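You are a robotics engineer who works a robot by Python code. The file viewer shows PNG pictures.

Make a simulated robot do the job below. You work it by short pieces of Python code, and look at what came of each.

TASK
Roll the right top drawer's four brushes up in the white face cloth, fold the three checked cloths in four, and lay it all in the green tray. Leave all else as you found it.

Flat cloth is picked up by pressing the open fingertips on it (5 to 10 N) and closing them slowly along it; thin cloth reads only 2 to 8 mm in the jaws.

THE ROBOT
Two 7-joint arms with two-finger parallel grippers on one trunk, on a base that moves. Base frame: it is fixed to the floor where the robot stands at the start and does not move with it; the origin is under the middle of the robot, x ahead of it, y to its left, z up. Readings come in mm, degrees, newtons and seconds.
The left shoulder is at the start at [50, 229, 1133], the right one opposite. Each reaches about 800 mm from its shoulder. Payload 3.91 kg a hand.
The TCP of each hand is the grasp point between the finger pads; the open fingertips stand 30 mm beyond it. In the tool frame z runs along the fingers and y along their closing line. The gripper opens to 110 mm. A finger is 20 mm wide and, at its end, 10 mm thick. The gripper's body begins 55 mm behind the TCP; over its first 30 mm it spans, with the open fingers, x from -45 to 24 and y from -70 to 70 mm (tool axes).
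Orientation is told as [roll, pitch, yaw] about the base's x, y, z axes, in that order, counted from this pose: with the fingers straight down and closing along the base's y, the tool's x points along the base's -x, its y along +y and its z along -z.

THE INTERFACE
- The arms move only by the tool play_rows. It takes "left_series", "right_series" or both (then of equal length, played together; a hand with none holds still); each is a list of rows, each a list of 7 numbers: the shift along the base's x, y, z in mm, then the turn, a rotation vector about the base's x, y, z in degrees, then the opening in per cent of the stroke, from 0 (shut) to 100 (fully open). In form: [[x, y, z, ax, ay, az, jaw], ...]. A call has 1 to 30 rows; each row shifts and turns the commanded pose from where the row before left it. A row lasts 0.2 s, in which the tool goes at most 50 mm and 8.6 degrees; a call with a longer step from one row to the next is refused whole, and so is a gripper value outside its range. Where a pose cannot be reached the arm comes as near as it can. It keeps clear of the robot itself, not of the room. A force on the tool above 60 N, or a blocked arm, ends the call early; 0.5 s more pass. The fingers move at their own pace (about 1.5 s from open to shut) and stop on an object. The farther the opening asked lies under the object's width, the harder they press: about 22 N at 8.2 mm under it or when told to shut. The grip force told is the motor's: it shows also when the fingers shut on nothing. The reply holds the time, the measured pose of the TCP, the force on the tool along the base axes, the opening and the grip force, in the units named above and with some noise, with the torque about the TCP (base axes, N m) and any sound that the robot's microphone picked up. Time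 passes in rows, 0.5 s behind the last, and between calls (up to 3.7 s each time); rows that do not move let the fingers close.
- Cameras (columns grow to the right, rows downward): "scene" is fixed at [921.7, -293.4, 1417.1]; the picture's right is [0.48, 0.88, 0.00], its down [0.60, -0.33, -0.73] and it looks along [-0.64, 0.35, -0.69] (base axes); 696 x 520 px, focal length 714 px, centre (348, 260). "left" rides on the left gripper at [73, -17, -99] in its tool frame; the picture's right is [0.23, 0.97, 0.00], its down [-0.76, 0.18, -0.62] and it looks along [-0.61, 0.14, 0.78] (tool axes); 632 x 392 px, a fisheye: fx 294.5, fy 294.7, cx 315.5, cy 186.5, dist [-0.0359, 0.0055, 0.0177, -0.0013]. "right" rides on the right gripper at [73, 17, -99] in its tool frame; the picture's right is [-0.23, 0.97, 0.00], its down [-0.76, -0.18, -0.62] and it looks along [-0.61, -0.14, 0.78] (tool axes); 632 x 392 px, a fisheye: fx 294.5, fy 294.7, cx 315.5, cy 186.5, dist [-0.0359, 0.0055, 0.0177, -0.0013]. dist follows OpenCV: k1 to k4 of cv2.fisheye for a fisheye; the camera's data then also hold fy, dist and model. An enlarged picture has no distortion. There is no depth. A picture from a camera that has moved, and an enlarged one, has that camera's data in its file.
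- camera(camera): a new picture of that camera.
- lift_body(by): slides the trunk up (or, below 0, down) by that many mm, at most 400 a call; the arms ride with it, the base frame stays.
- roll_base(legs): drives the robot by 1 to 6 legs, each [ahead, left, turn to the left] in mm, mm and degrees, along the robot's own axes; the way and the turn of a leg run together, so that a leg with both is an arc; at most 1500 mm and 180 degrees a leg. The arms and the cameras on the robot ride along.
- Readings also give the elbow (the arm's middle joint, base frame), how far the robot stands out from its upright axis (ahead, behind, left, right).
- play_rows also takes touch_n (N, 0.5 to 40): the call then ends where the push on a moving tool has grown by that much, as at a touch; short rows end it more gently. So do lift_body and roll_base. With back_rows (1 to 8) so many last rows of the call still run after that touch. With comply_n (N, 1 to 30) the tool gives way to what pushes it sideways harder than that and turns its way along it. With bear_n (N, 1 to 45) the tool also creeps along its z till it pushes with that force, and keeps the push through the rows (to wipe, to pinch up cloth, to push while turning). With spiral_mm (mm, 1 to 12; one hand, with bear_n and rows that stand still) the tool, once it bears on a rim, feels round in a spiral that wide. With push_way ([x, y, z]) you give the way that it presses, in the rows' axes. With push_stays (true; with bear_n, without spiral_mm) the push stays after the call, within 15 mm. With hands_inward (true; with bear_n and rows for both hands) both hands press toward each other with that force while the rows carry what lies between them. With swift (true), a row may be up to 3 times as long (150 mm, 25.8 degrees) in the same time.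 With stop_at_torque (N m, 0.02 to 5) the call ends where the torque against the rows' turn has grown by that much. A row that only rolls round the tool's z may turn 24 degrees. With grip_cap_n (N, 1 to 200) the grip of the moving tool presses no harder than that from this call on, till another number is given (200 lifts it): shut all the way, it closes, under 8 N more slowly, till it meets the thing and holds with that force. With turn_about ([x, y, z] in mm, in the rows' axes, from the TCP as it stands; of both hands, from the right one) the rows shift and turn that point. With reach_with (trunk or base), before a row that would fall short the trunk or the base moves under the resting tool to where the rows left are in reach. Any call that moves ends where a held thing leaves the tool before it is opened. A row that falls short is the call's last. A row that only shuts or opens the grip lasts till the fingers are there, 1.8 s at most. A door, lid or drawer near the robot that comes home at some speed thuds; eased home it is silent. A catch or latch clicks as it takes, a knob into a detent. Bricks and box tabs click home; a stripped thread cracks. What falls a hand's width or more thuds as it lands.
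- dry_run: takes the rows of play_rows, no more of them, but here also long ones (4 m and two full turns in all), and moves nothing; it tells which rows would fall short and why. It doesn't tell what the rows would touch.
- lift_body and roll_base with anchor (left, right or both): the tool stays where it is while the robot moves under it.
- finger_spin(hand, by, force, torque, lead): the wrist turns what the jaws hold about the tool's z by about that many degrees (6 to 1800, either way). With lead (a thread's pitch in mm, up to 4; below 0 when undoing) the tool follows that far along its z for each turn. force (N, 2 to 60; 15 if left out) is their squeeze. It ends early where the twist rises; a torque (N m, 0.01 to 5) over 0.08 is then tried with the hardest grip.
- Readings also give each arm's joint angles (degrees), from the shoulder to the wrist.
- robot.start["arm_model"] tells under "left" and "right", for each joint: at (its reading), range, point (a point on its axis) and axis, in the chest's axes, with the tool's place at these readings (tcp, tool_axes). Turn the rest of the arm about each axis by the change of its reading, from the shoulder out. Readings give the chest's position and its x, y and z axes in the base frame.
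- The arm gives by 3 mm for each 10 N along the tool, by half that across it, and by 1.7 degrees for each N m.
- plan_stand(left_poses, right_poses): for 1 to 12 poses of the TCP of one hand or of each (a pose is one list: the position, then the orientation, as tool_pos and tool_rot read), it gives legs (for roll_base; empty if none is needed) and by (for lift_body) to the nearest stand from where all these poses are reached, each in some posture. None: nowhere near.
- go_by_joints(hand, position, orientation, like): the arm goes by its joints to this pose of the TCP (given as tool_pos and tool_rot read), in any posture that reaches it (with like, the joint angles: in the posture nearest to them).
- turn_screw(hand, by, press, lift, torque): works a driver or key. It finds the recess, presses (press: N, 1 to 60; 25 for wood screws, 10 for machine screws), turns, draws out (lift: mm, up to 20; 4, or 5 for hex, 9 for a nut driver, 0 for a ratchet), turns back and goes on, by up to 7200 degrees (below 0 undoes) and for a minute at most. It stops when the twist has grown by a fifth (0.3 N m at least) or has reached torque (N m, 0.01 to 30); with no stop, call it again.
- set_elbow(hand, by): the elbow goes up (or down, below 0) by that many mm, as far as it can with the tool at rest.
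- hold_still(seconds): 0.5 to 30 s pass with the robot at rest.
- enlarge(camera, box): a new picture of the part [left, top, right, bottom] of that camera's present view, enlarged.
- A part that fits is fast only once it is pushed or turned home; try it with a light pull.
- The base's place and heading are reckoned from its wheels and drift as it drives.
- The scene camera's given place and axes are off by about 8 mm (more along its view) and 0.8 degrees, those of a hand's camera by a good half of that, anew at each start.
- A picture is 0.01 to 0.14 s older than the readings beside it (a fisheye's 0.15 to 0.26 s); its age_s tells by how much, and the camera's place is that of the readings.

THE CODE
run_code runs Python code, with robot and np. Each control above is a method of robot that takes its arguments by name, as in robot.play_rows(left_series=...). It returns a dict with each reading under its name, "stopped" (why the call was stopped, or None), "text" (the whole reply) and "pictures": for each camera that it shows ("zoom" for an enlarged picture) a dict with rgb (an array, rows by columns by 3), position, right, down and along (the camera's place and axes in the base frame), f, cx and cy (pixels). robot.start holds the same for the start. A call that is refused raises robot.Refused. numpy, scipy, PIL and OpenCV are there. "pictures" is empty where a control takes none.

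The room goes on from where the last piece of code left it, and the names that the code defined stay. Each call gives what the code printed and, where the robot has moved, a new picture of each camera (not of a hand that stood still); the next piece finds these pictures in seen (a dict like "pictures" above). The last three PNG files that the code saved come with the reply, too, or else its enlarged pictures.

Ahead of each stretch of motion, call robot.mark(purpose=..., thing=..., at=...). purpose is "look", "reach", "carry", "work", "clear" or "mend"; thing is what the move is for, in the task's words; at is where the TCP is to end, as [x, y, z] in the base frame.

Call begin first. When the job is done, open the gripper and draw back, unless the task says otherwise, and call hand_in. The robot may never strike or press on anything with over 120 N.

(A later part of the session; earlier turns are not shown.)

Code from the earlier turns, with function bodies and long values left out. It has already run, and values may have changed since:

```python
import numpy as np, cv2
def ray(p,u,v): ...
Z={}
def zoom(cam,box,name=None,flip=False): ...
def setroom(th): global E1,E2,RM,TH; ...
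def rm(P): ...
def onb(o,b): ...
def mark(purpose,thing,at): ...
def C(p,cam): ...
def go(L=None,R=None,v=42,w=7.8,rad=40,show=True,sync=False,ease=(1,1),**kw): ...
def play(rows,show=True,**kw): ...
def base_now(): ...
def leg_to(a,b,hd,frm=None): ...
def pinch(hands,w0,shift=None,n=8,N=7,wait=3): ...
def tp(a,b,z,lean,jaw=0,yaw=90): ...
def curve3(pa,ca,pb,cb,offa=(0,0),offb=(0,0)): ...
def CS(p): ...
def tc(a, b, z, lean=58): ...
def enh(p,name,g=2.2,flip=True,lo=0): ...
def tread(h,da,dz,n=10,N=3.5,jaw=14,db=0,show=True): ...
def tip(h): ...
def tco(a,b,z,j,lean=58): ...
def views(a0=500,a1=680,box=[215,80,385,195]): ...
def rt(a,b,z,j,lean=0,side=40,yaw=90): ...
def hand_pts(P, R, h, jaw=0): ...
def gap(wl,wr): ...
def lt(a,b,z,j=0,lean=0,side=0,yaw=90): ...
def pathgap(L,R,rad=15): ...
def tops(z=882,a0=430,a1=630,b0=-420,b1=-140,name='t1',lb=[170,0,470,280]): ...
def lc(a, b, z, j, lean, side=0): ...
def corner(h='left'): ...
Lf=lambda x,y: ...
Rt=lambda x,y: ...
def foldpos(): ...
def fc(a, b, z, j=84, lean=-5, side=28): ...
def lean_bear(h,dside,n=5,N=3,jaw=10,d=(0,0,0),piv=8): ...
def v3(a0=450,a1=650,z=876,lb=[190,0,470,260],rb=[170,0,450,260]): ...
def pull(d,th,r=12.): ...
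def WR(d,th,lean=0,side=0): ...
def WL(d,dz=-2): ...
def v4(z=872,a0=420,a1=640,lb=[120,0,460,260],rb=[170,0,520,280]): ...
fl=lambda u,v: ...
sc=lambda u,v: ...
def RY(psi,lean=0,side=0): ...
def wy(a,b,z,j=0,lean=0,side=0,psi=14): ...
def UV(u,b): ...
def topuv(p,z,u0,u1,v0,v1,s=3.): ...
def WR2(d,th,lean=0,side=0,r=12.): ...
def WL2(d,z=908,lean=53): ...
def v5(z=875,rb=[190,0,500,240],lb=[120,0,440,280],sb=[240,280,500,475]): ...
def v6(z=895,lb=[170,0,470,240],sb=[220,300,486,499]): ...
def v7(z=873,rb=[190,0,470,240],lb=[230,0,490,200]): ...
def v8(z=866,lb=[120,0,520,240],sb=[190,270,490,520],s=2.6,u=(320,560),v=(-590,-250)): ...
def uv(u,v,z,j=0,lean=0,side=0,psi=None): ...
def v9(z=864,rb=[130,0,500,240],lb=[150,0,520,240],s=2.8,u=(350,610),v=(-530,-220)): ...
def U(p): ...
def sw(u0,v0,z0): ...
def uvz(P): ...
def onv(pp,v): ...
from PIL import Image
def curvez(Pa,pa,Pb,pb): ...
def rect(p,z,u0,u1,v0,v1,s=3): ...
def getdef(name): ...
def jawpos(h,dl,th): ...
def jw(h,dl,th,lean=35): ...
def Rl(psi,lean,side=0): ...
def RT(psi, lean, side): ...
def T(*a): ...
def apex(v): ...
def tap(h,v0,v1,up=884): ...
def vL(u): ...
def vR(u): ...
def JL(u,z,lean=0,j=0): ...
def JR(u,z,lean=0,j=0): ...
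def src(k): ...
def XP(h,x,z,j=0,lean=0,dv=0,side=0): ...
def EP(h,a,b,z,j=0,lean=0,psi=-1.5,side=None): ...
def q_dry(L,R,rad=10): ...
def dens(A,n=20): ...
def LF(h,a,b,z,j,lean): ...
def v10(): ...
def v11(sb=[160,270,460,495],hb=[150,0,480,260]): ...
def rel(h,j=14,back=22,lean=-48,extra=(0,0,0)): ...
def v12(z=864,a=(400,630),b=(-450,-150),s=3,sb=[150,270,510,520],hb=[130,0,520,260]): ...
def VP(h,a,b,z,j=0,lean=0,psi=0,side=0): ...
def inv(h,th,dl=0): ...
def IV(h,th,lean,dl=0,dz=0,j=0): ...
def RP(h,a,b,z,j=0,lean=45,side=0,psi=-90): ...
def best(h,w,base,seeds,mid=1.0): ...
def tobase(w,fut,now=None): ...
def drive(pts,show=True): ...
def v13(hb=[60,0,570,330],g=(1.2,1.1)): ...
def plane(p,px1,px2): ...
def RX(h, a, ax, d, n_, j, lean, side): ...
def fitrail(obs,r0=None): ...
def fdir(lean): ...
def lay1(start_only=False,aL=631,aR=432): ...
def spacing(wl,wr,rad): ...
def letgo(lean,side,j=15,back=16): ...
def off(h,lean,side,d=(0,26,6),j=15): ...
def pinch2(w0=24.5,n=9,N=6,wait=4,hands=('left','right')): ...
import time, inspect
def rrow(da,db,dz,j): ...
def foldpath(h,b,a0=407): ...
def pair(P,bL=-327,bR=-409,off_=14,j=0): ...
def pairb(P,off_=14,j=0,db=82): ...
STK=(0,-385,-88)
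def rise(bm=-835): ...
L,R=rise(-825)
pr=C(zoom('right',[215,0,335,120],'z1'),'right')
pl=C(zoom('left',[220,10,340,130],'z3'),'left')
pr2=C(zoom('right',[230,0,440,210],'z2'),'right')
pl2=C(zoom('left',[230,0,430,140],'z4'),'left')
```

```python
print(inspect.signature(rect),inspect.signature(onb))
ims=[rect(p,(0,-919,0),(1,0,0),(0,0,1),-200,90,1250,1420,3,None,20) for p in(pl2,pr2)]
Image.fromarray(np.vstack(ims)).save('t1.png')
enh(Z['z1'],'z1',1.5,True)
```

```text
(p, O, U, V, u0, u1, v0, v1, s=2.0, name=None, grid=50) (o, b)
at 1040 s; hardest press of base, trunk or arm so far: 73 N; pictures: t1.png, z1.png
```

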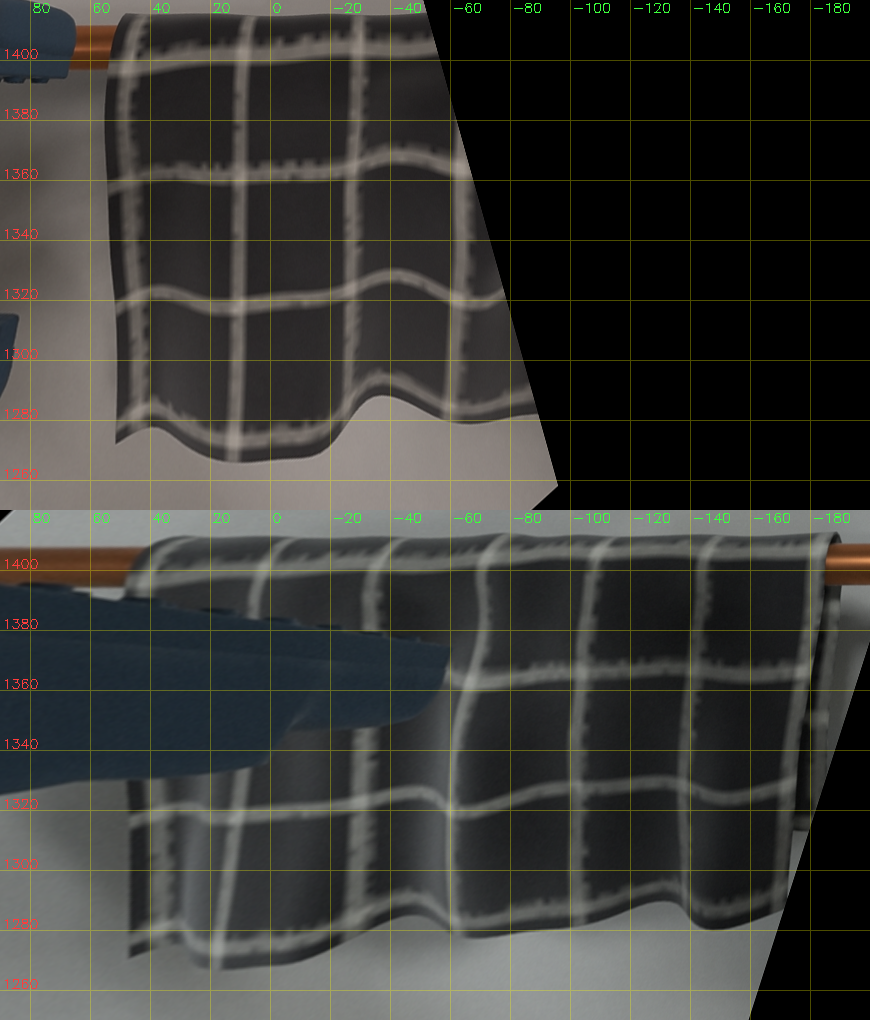

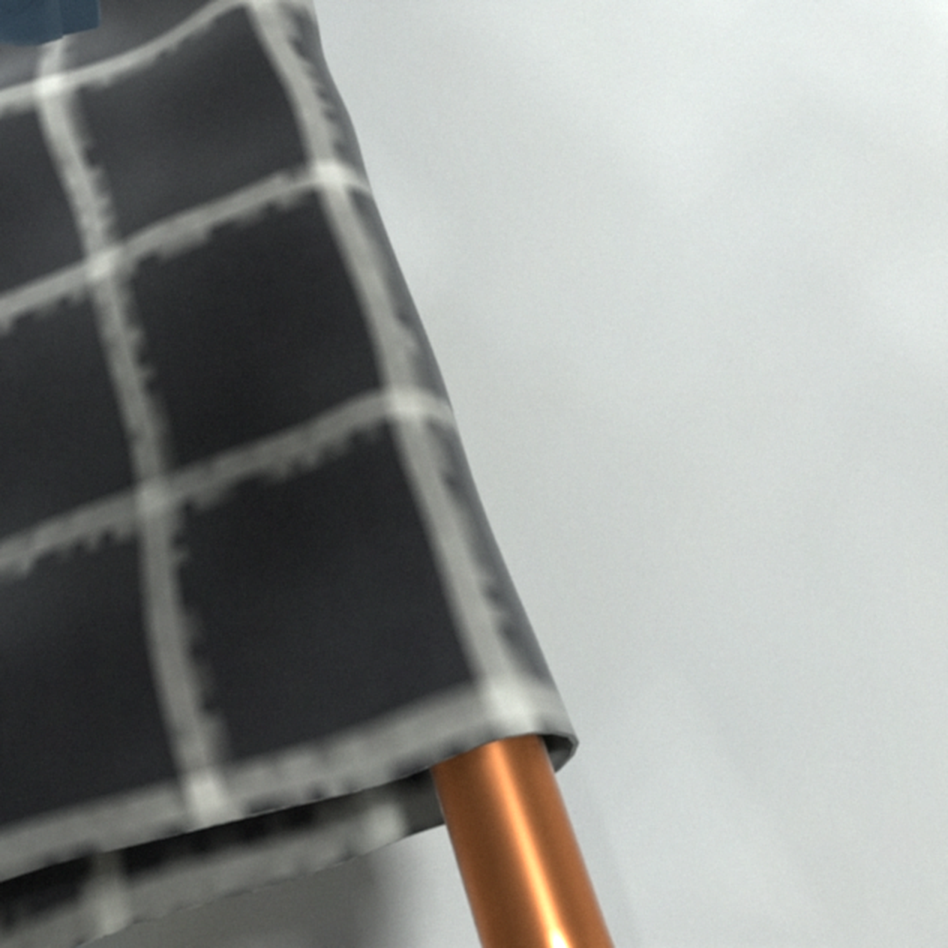

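```python
oL=[(pl,(440,115),-1),(pl,(432,190),-1),(pl,(539,125),1),(pl,(528,212),1)]
oR=[(pr,(433,768),-1),(pr,(480,940),-1),(pr,(543,740),1),(pr,(610,940),1)]
print(fitrail(oL,7),fitrail(oR,7),fitrail(oL+oR,7))
def lineang(p,px,ax,r=9.0):
    c,d=ray(p,*fl(*px)); c=rm(c); d=RM.T@d
    o=c[1:]-np.array(ax); dd=d[1:]; A=dd@dd; B=2*o@dd; Cc=o@o-r*r; disc=B*B-4*A*Cc
    t=(-B-np.sqrt(max(disc,0)))/(2*A); P=c+t*d; v_=P[1:]-np.array(ax)
    return P.round(1),round(np.degrees(np.arctan2(v_[0],v_[1])))
axl=fitrail(oL,7)[0][:2]; axr=fitrail(oR,7)[0][:2]
for px in[(430,200),(428,240),(418,400),(408,560),(385,800)]: print('L',lineang(pl,px,axl))
for px in[(518,735),(505,700),(455,560),(405,403),(330,178)]: print('R',lineang(pr,px,axr))
```

```text
(array([-933.8, 1396.1,    7.5]), array([-0.3,  0.3, -0. ,  0. ])) (array([-934.4, 1396.9,    7.5]), array([ 0.2, -0.2,  0.1, -0.1])) (array([-929.7, 1398.4,    7.5]), array([-0.2,  0.4, -0.2, -0.1,  0.3,  0. , -0.1, -0.2]))
L (array([  55.6, -925.3, 1393.3]), 108)
L (array([  50. , -925. , 1394.1]), 103)
L (array([  28.9, -924.8, 1396.5]), 87)
L (array([  10.1, -925.1, 1398.4]), 75)
L (array([ -15.2, -925.6, 1399.9]), 65)
R (array([-182.6, -928.1, 1403.4]), 44)
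R (array([-178.7, -928. , 1403.2]), 45)
R (array([-162. , -927.6, 1402.8]), 49)
R (array([-140.7, -927.8, 1403. ]), 47)
R (array([-103.7, -927.7, 1402.9]), 48)
at 1040 s; hardest press of base, trunk or arm so far: 73 N; pictures: none, as the robot has not moved
```

```python
AXL2=(-931,1397); AXR2=(-932,1398)
lL,lR=55,38; aL,aR=31,-163
L=[RX('left',aL,AXL2,-70,0,30,lL,-5),RX('left',aL,AXL2,-24,0,30,lL,-5)]
R=[RX('right',aR,AXR2,-70,0,30,lR+6,15),RX('right',aR,AXR2,-24,0,30,lR,15)]
L2=L+[RX('left',aL,AXL2,3,0,30,lL,-5),RP('left',aL,-790,1440,0,48,-5)]; R2=R+[RX('right',aR,AXR2,3,0,30,lR,15),RP('right',aR,-790,1440,0,48,15)]
print(q_dry(L2,R2,3))
go(L=L,R=R,v=20,rad=20,sync=True)
pr=C(zoom('right',[210,20,390,200],'z1'),'right'); pl=C(zoom('left',[220,20,400,200],'z3'),'left')
enh(Z['z1'],'z1',1.5,True); enh(Z['z3'],'z3',1.5,True)
```

```text
(10, 'every row is in reach')
t=1042.4
 left: [  32.8 -887.6 1427.6] z[-0.09 -0.82 -0.57] y[-0.    0.57 -0.82] F[-0.1  1.2  0.5] w=28.6 g=0.0 q=[128, 14, -75, 81, -105, 90, -28] elb=[ 303. -655. 1395.]
 right: [-170.7 -898.3 1439.3] z[ 0.26 -0.6  -0.76] y[ 0.    0.78 -0.62] F[-0.1 -0.3 -0.3] w=29.1 g=0.0 q=[128, 38, -74, 75, 96, -97, -48] elb=[-387. -654. 1369.]
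 chest [   0. -383. 1205.] hd -86.7
at 1042 s; hardest press of base, trunk or arm so far: 73 N; pictures: scene, right, left, z1.png, z3.png
```

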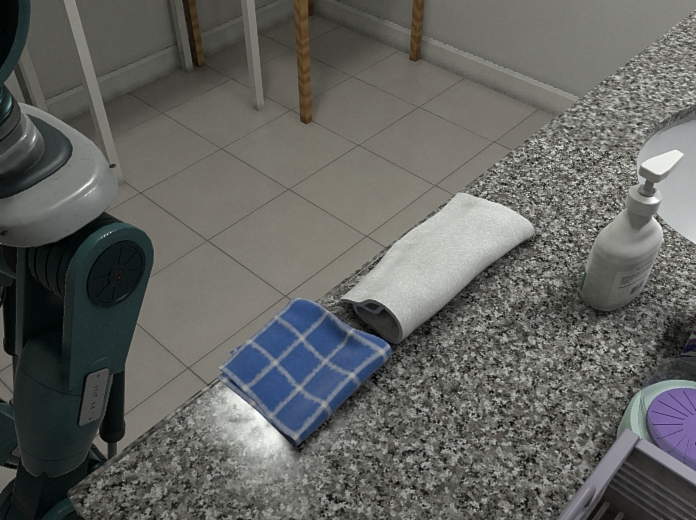

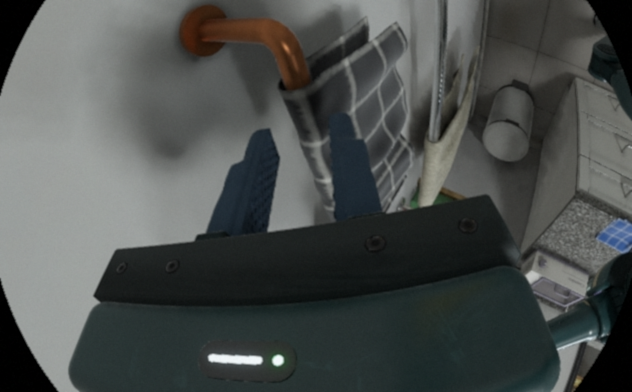

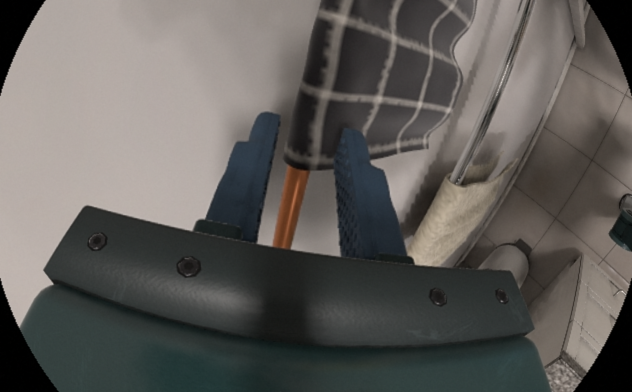

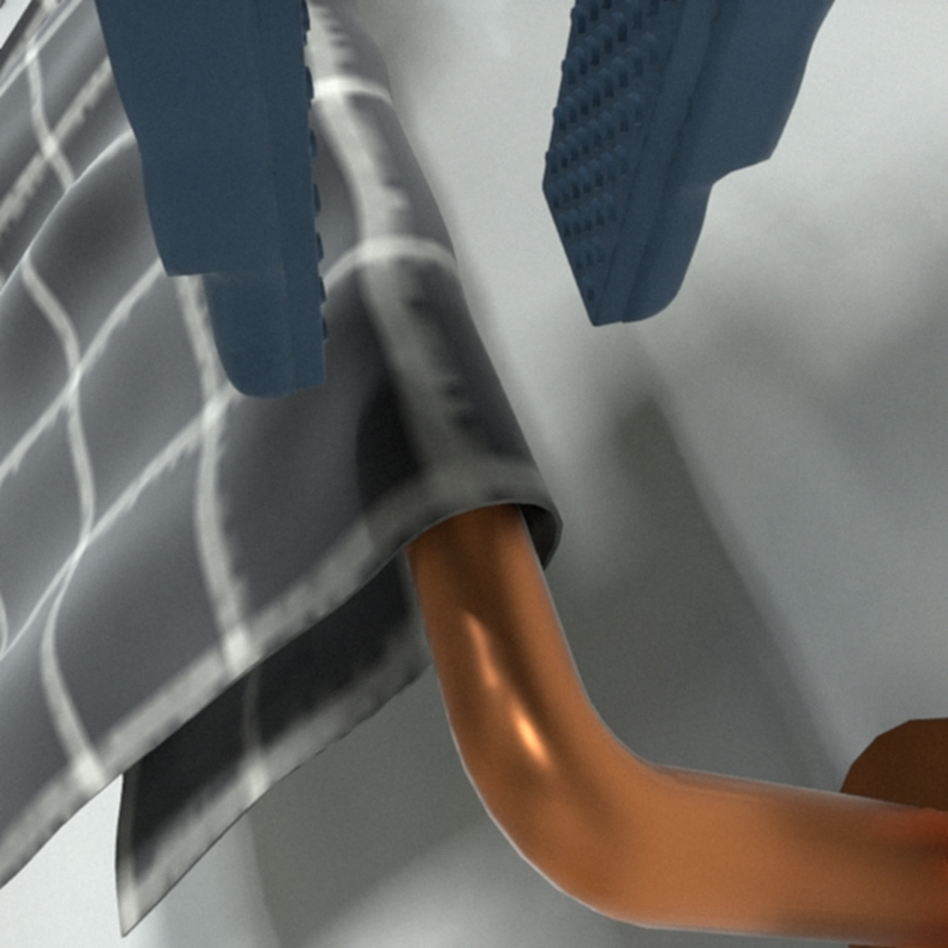

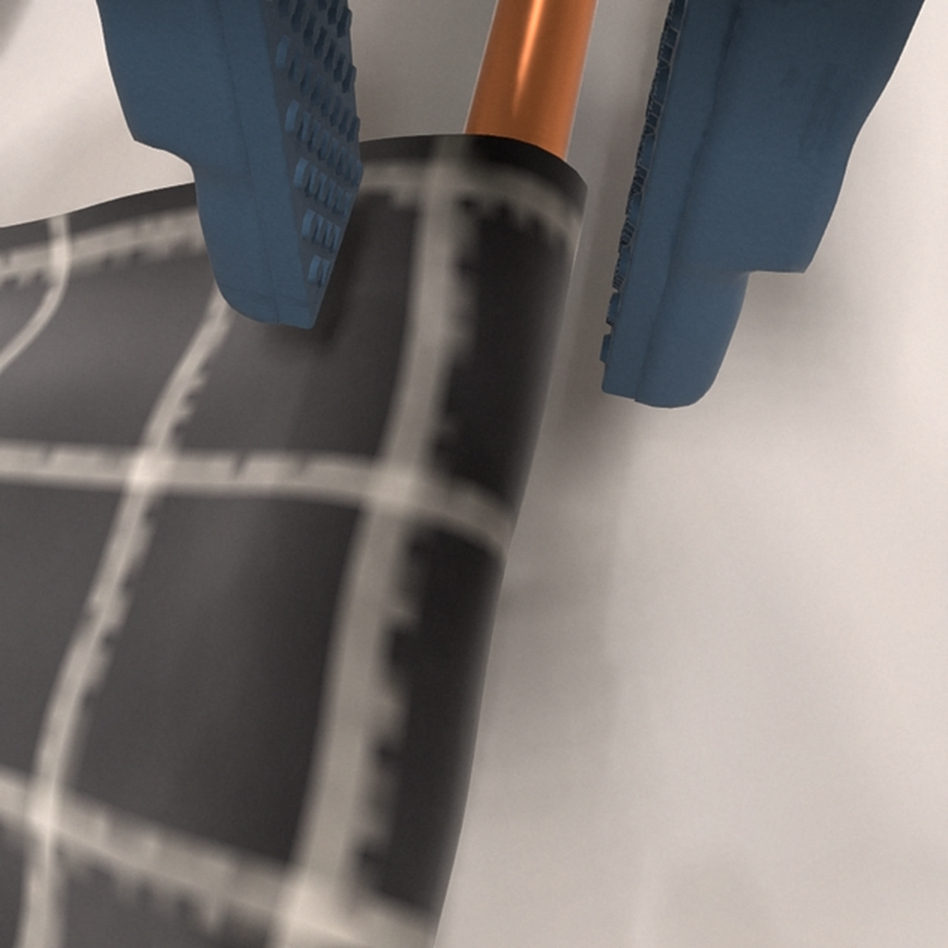

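```python
oL2=[(pl,(497,5),-1),(pl,(467,130),-1),(pl,(598,5),1),(pl,(567,158),1)]
oR2=[(pr,(408,550),-1),(pr,(430,640),-1),(pr,(521,508),1),(pr,(560,620),1)]
print(fitrail(oL2,7),fitrail(oL+oL2,7)); print(fitrail(oR2,7),fitrail(oR+oR2,7))
axl=fitrail(oL+oL2,7)[0][:2]; axr=fitrail(oR+oR2,7)[0][:2]
for px in[(450,145),(430,300),(405,485),(335,900)]: print('L',lineang(pl,px,axl))
for px in[(462,505),(430,380),(385,252),(335,90)]: print('R',lineang(pr,px,axr))
```

```text
(array([-930.8, 1395.7,    7.5]), array([-0.2,  0.2, -0.1,  0. ])) (array([-924.7, 1400.9,    7.5]), array([ 0.1,  0.7, -0.2, -0.1,  0.1,  0.4, -0.5, -0.5]))
(array([-929.7, 1397. ,    7.5]), array([ 0.1, -0.1,  0. , -0. ])) (array([-927.4, 1399.2,    7.5]), array([ 0.4,  0.1, -0.1, -0.2,  0.2,  0.1, -0.2, -0.2]))
L (array([  52.1, -916.4, 1397.5]), 112)
L (array([  30.5, -915.7, 1401.2]), 88)
L (array([   9.7, -916.2, 1403.8]), 71)
L (array([ -26.5, -917.5, 1406.3]), 53)
R (array([-184.1, -921.1, 1405.6]), 45)
R (array([-166.8, -921.6, 1406.1]), 40)
R (array([-144.5, -921.2, 1405.7]), 44)
R (array([-108.3, -921.2, 1405.7]), 44)
at 1042 s; hardest press of base, trunk or arm so far: 73 N; pictures: none, as the robot has not moved
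```

```python
AXL2=(-927,1399); AXR2=(-928,1398.5); lR=36
mark('reach','black checked cloth',(-171,-912,1418))
go(L=[RX('left',aL,AXL2,4,0,27,lL,-5)],R=[RX('right',aR,AXR2,4,0,27,lR,15)],v=6,sync=True,touch_n=4)
pr=C(zoom('right',[210,20,390,200],'z1'),'right'); pl=C(zoom('left',[220,20,400,200],'z3'),'left')
enh(Z['z1'],'z1',1.5,True); enh(Z['z3'],'z3',1.5,True)
```

```text
t=1044.3
 left: [  34.1 -905.9 1414.8] z[-0.08 -0.81 -0.57] y[ 0.    0.58 -0.82] F[-0.2  1.3  0.7] w=28.6 g=0.1 q=[126, 14, -77, 80, -106, 88, -30] elb=[ 303. -661. 1387.]
 right: [-170.4 -913.9 1418.4] z[ 0.25 -0.57 -0.78] y[-0.    0.81 -0.59] F[-0.4 -0.4 -0.1] w=26.2 g=0.1 q=[127, 37, -76, 74, 97, -96, -49] elb=[-385. -659. 1364.]
 chest [   0. -383. 1205.] hd -86.7
at 1045 s; hardest press of base, trunk or arm so far: 73 N; pictures: scene, right, left, z1.png, z3.png
```

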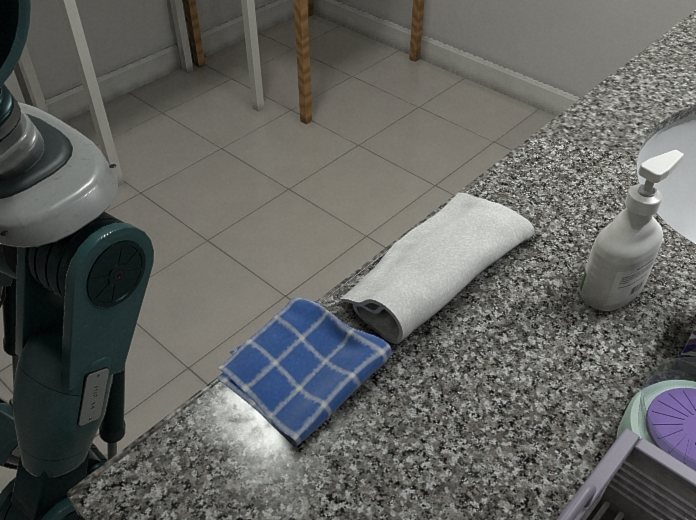

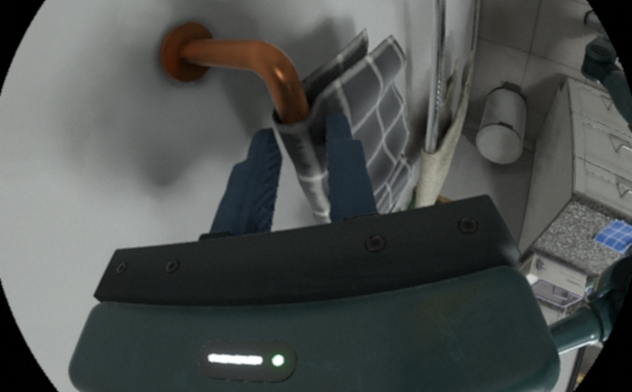

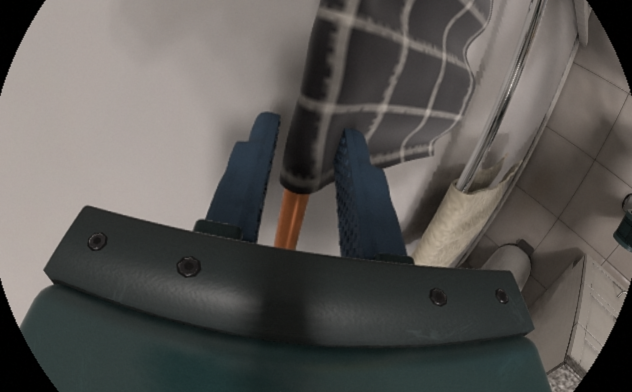

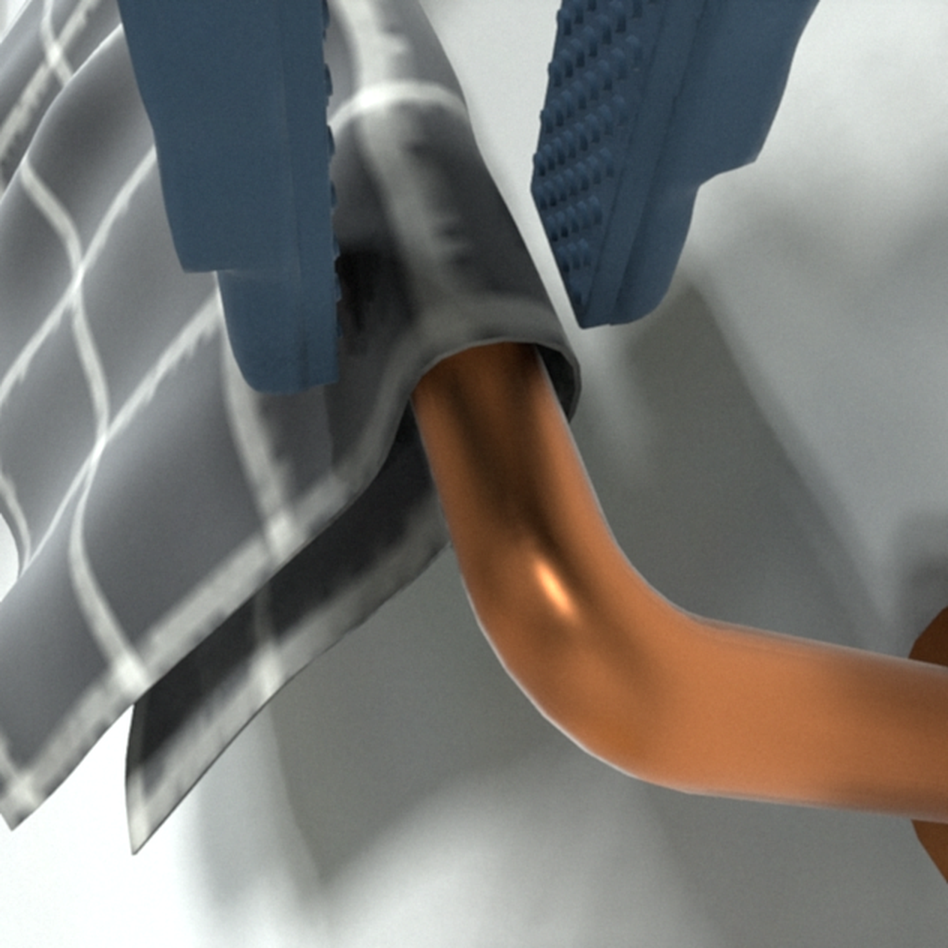

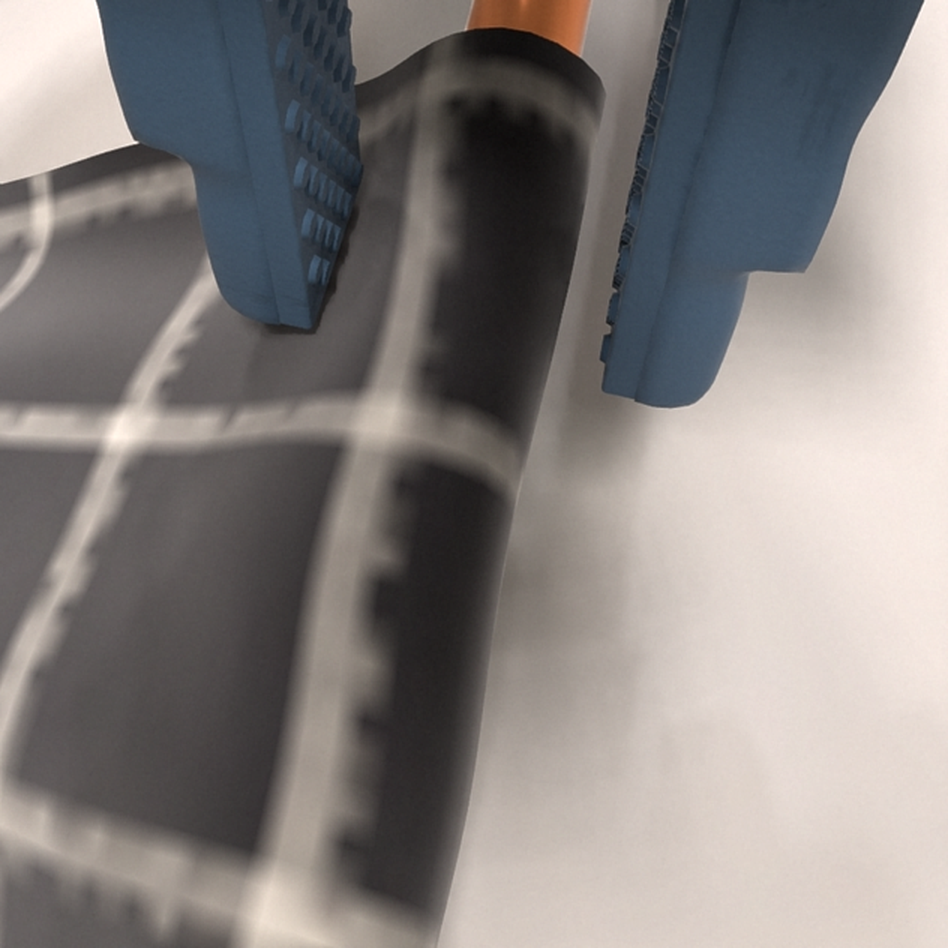

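```python
oL3=[(pl,(474,3),-1),(pl,(467,30),-1),(pl,(590,3),1),(pl,(582,55),1)]
oR3=[(pr,(412,400),-1),(pr,(440,510),-1),(pr,(540,350),1),(pr,(590,480),1)]
print(fitrail(oL3,7),fitrail(oL+oL2+oL3,7)); print(fitrail(oR3,7),fitrail(oR+oR2+oR3,7))
mark('work','black checked cloth',(-171,-912,1418))
rows={h+'_series':[[0,0,0,0,0,0,0]]*6 for h in('left','right')}
play(rows,grip_cap_n=6,comply_n=1.5)
pr=C(zoom('right',[210,20,390,200],'z1'),'right'); pl=C(zoom('left',[220,40,400,220],'z3'),'left')
enh(Z['z1'],'z1',1.5,True); enh(Z['z3'],'z3',1.5,True); print(tip('left'),tip('right'))
```

```text
(array([-930.7, 1395.6,    7.5]), array([-0. ,  0. , -0.2,  0.2])) (array([-925.2, 1400.6,    7.5]), array([ 0.2,  0.8, -0.1, -0. ,  0. ,  0.4, -0.5, -0.4,  0.3,  0.3, -0.6, -0.3]))
(array([-927.1, 1399.3,    7.5]), array([ 0.1, -0.1,  0.1, -0.1])) (array([-927.3, 1399.2,    7.5]), array([ 0.4,  0.1, -0.1, -0.2,  0.3,  0.1, -0.1, -0.2,  0.1, -0.2,  0. , -0.1]))
t=1047.0
 left: [  34.1 -905.2 1414.8] z[-0.09 -0.82 -0.57] y[ 0.    0.57 -0.82] F[0.2 0.6 2. ] w=16.8 g=5.8 q=[126, 14, -76, 80, -106, 88, -30] elb=[ 303. -662. 1386.]
 right: [-170.6 -913.3 1418.8] z[ 0.26 -0.56 -0.79] y[-0.    0.81 -0.58] F[-0.2  1.1 -0.3] w=16.8 g=4.6 q=[127, 37, -76, 74, 97, -96, -49] elb=[-385. -660. 1364.]
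 chest [   0. -383. 1205.] hd -86.7
[  31.5 -929.6 1397.7] [-162.9 -930.1 1395.2]
at 1047 s; hardest press of base, trunk or arm so far: 73 N; pictures: scene, right, left, z1.png, z3.png
```

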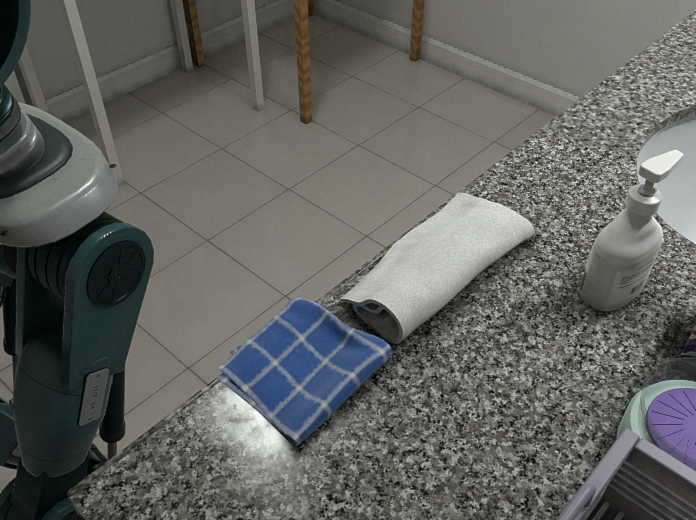

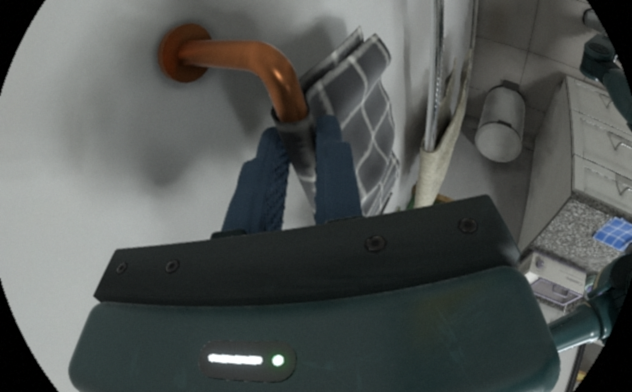

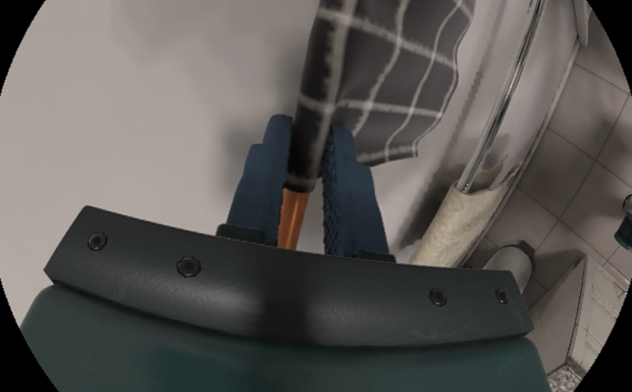

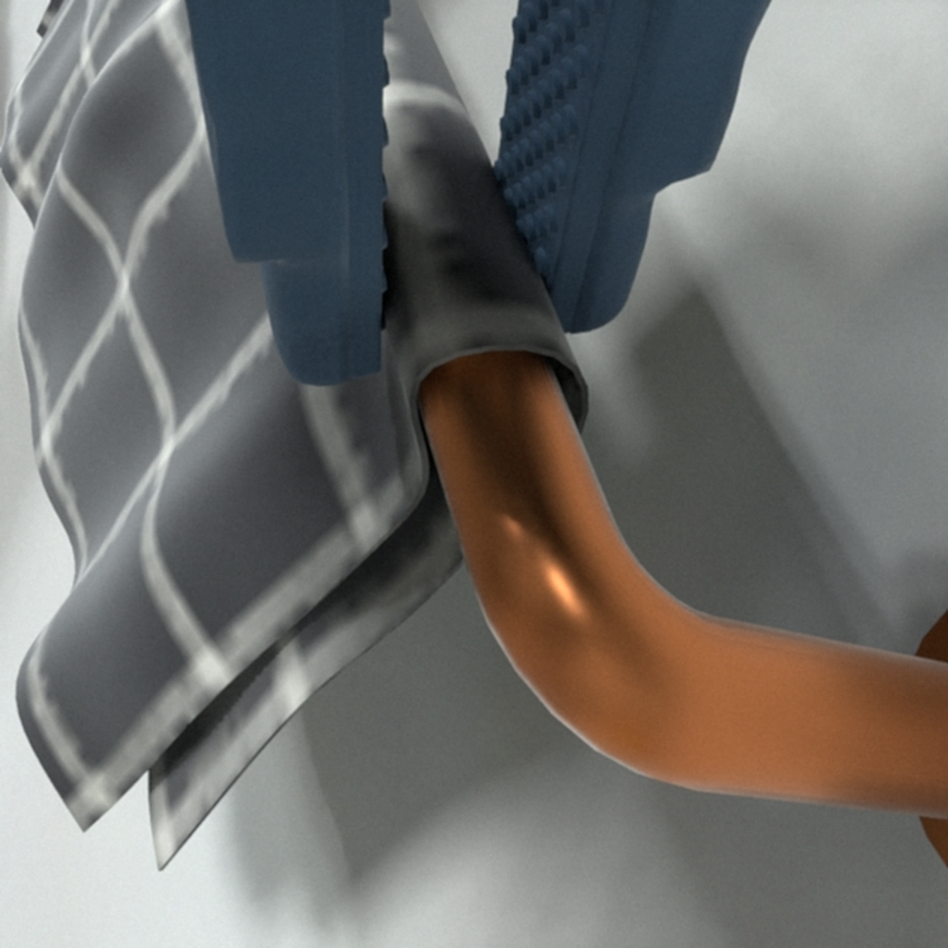

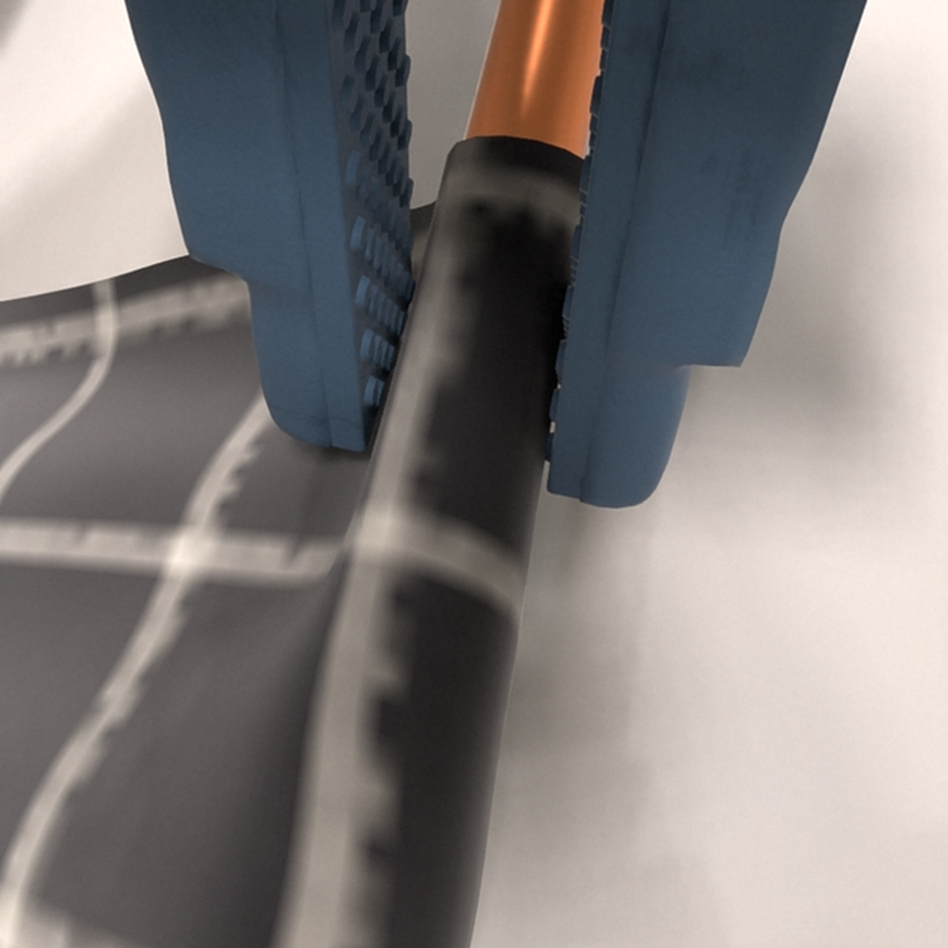

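```python
def back(h,lean,s):
    f,u=fdir(lean); return rrow(*(-f*s),0)
print(fdir(55))
rows={'left_series':[back('left',lL,1.2)]*13,'right_series':[back('right',lR,1.2)]*13}
play(rows)
pr=C(zoom('right',[210,40,390,220],'z1'),'right'); pl=C(zoom('left',[220,40,400,220],'z3'),'left')
enh(Z['z1'],'z1',2,True); enh(Z['z3'],'z3',2,True); print(tip('left'),tip('right'))
```

```text
(array([ 0.        , -0.81915204, -0.57357644]), array([ 0.        , -0.57357644,  0.81915204]))
t=1049.9
 left: [  34.3 -893.3 1422.9] z[-0.09 -0.82 -0.57] y[ 0.01  0.57 -0.82] F[-0.3  1.   1.1] w=2.7 g=5.4 q=[127, 14, -76, 81, -106, 89, -29] elb=[ 305. -657. 1391.]
 right: [-170.1 -904.7 1431.4] z[ 0.26 -0.56 -0.78] y[ 0.    0.81 -0.58] F[-0.3 -0.2 -0.2] w=10.9 g=5.8 q=[128, 36, -75, 73, 97, -98, -49] elb=[-382. -657. 1371.]
 chest [   0. -383. 1205.] hd -86.7
[  31.7 -917.8 1405.9] [-162.4 -921.6 1407.9]
at 1050 s; hardest press of base, trunk or arm so far: 73 N; pictures: scene, right, left, z1.png, z3.png
```

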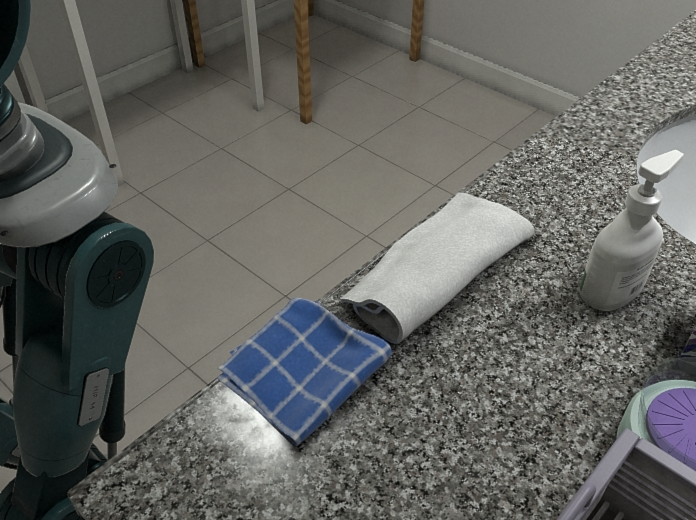

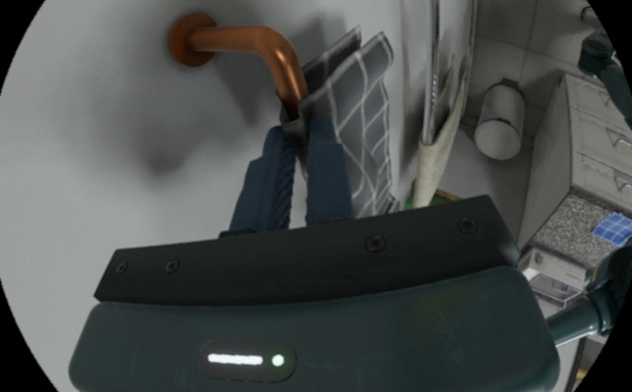

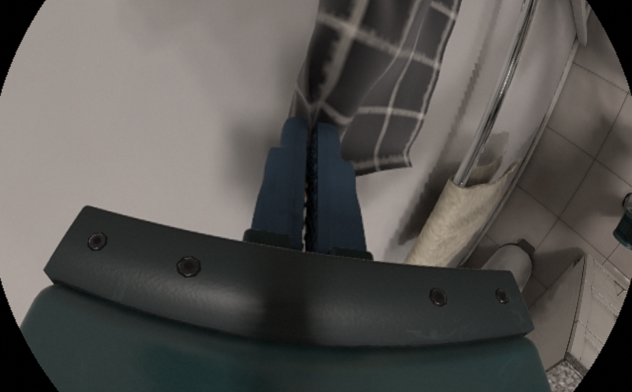

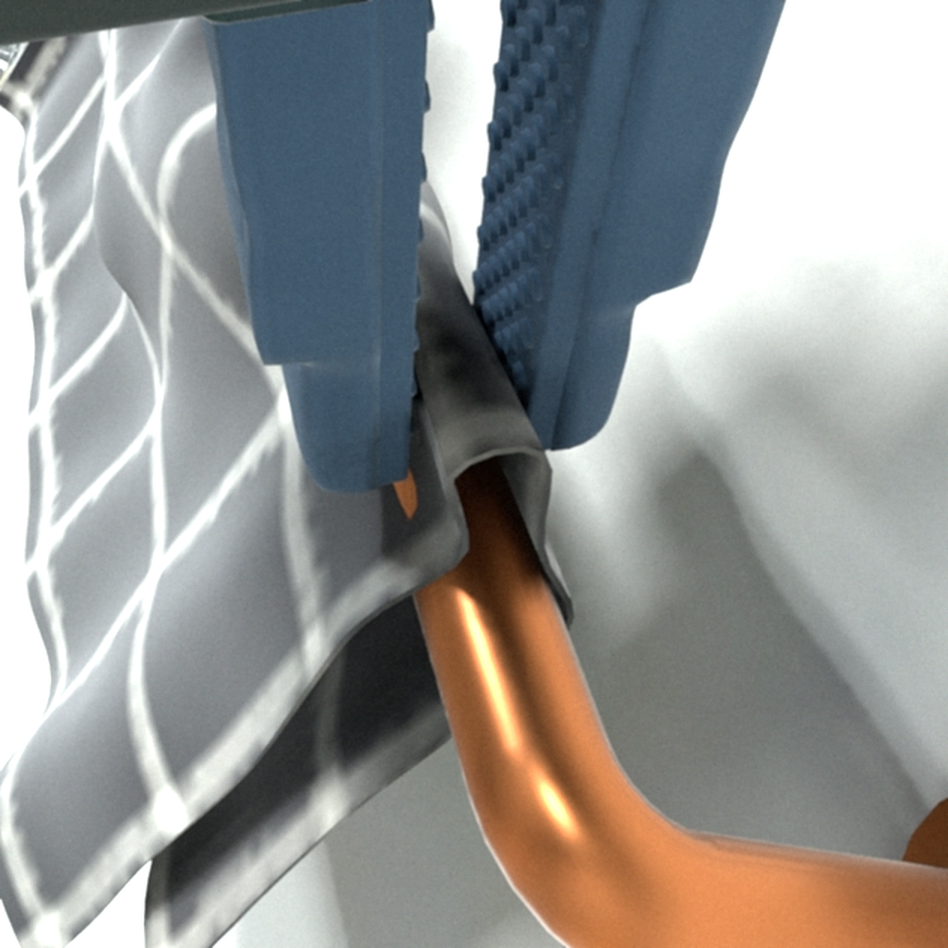

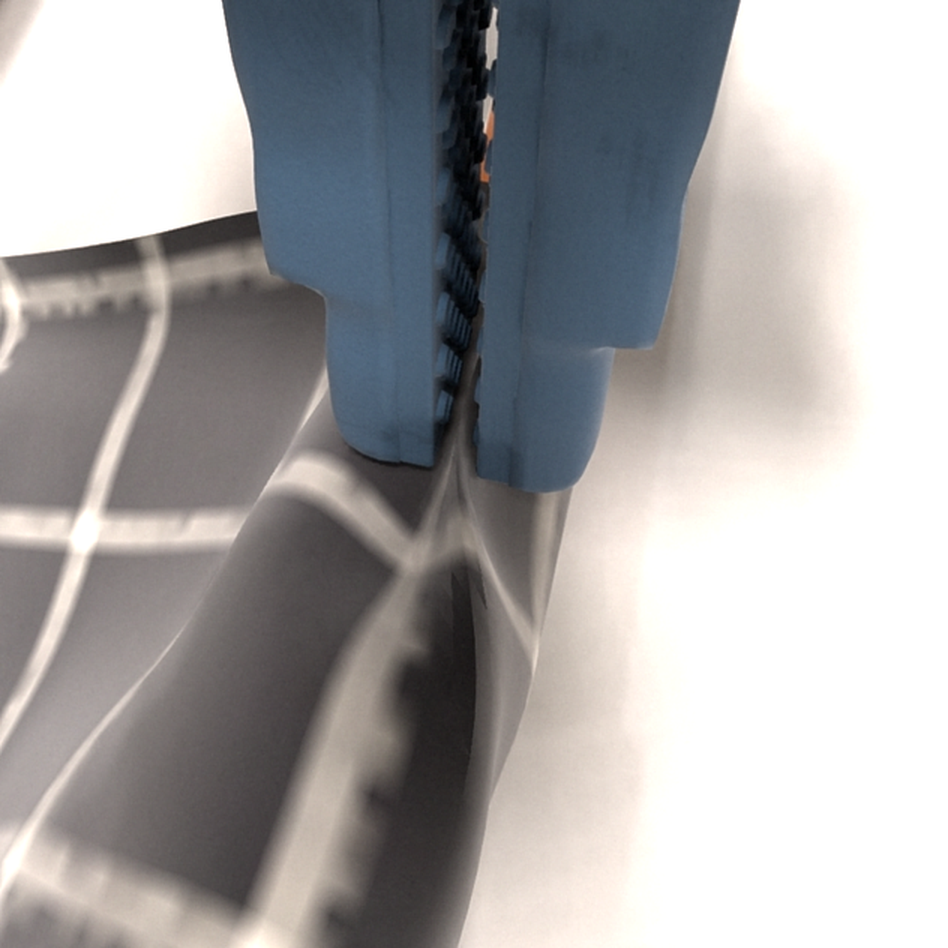

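```python
tl,tr=tip('left'),tip('right')
mark('carry','black checked cloth',(-171,-770,1462))
L=[RP('left',tl[0],-905,1416,0,54,-5),RP('left',tl[0],-860,1445,0,50,-5),RP('left',tl[0],-785,1442,0,44,-5)]
R=[RP('right',tr[0],-911,1420,0,37,15),RP('right',tr[0],-860,1445,0,40,15),RP('right',tr[0],-785,1442,0,44,15)]
print(q_dry(L,R,15))
go(L=L[:1],R=R[:1],v=3,sync=True,ease=(1,0))
go(L=L[1:],R=R[1:],v=13,rad=20,sync=True,ease=(0,1))
v13(hb=[120,0,560,260],g=(1.5,1.5))
```

```text
(6, 'every row is in reach')
t=1052.2
 left: [  33.9 -881.3 1434. ] z[-0.08 -0.8  -0.59] y[-0.    0.59 -0.8 ] F[-0.1  1.2  0.4] w=2.4 g=4.3 q=[128, 14, -75, 79, -103, 92, -29] elb=[ 300. -652. 1399.]
 right: [-169.8 -893.8 1443.2] z[ 0.26 -0.58 -0.77] y[-0.   0.8 -0.6] F[-0.2 -0.6 -0.5] w=10.9 g=5.8 q=[130, 37, -74, 74, 97, -98, -48] elb=[-384. -652. 1375.]
 chest [   0. -383. 1205.] hd -86.7
t=1055.0
 left: [  34.2 -763.9 1464.1] z[-0.09 -0.69 -0.72] y[ 0.    0.72 -0.69] F[-0.3  1.2  0.4] w=2.4 g=4.4 q=[141, 16, -74, 83, -82, 102, -22] elb=[ 308. -601. 1446.]
 right: [-170.3 -764.4 1462.6] z[ 0.26 -0.67 -0.7 ] y[ 0.01  0.72 -0.69] F[-0.3 -0.5 -0.4] w=10.9 g=5.9 q=[138, 46, -68, 97, 104, -104, -32] elb=[-427. -605. 1380.]
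 chest [   0. -383. 1205.] hd -86.7
[  31.5 -784.7 1442.6] [-162.5 -784.5 1441.7]
at 1055 s; hardest press of base, trunk or arm so far: 73 N; pictures: scene, right, left, z1.png, z3.png
```

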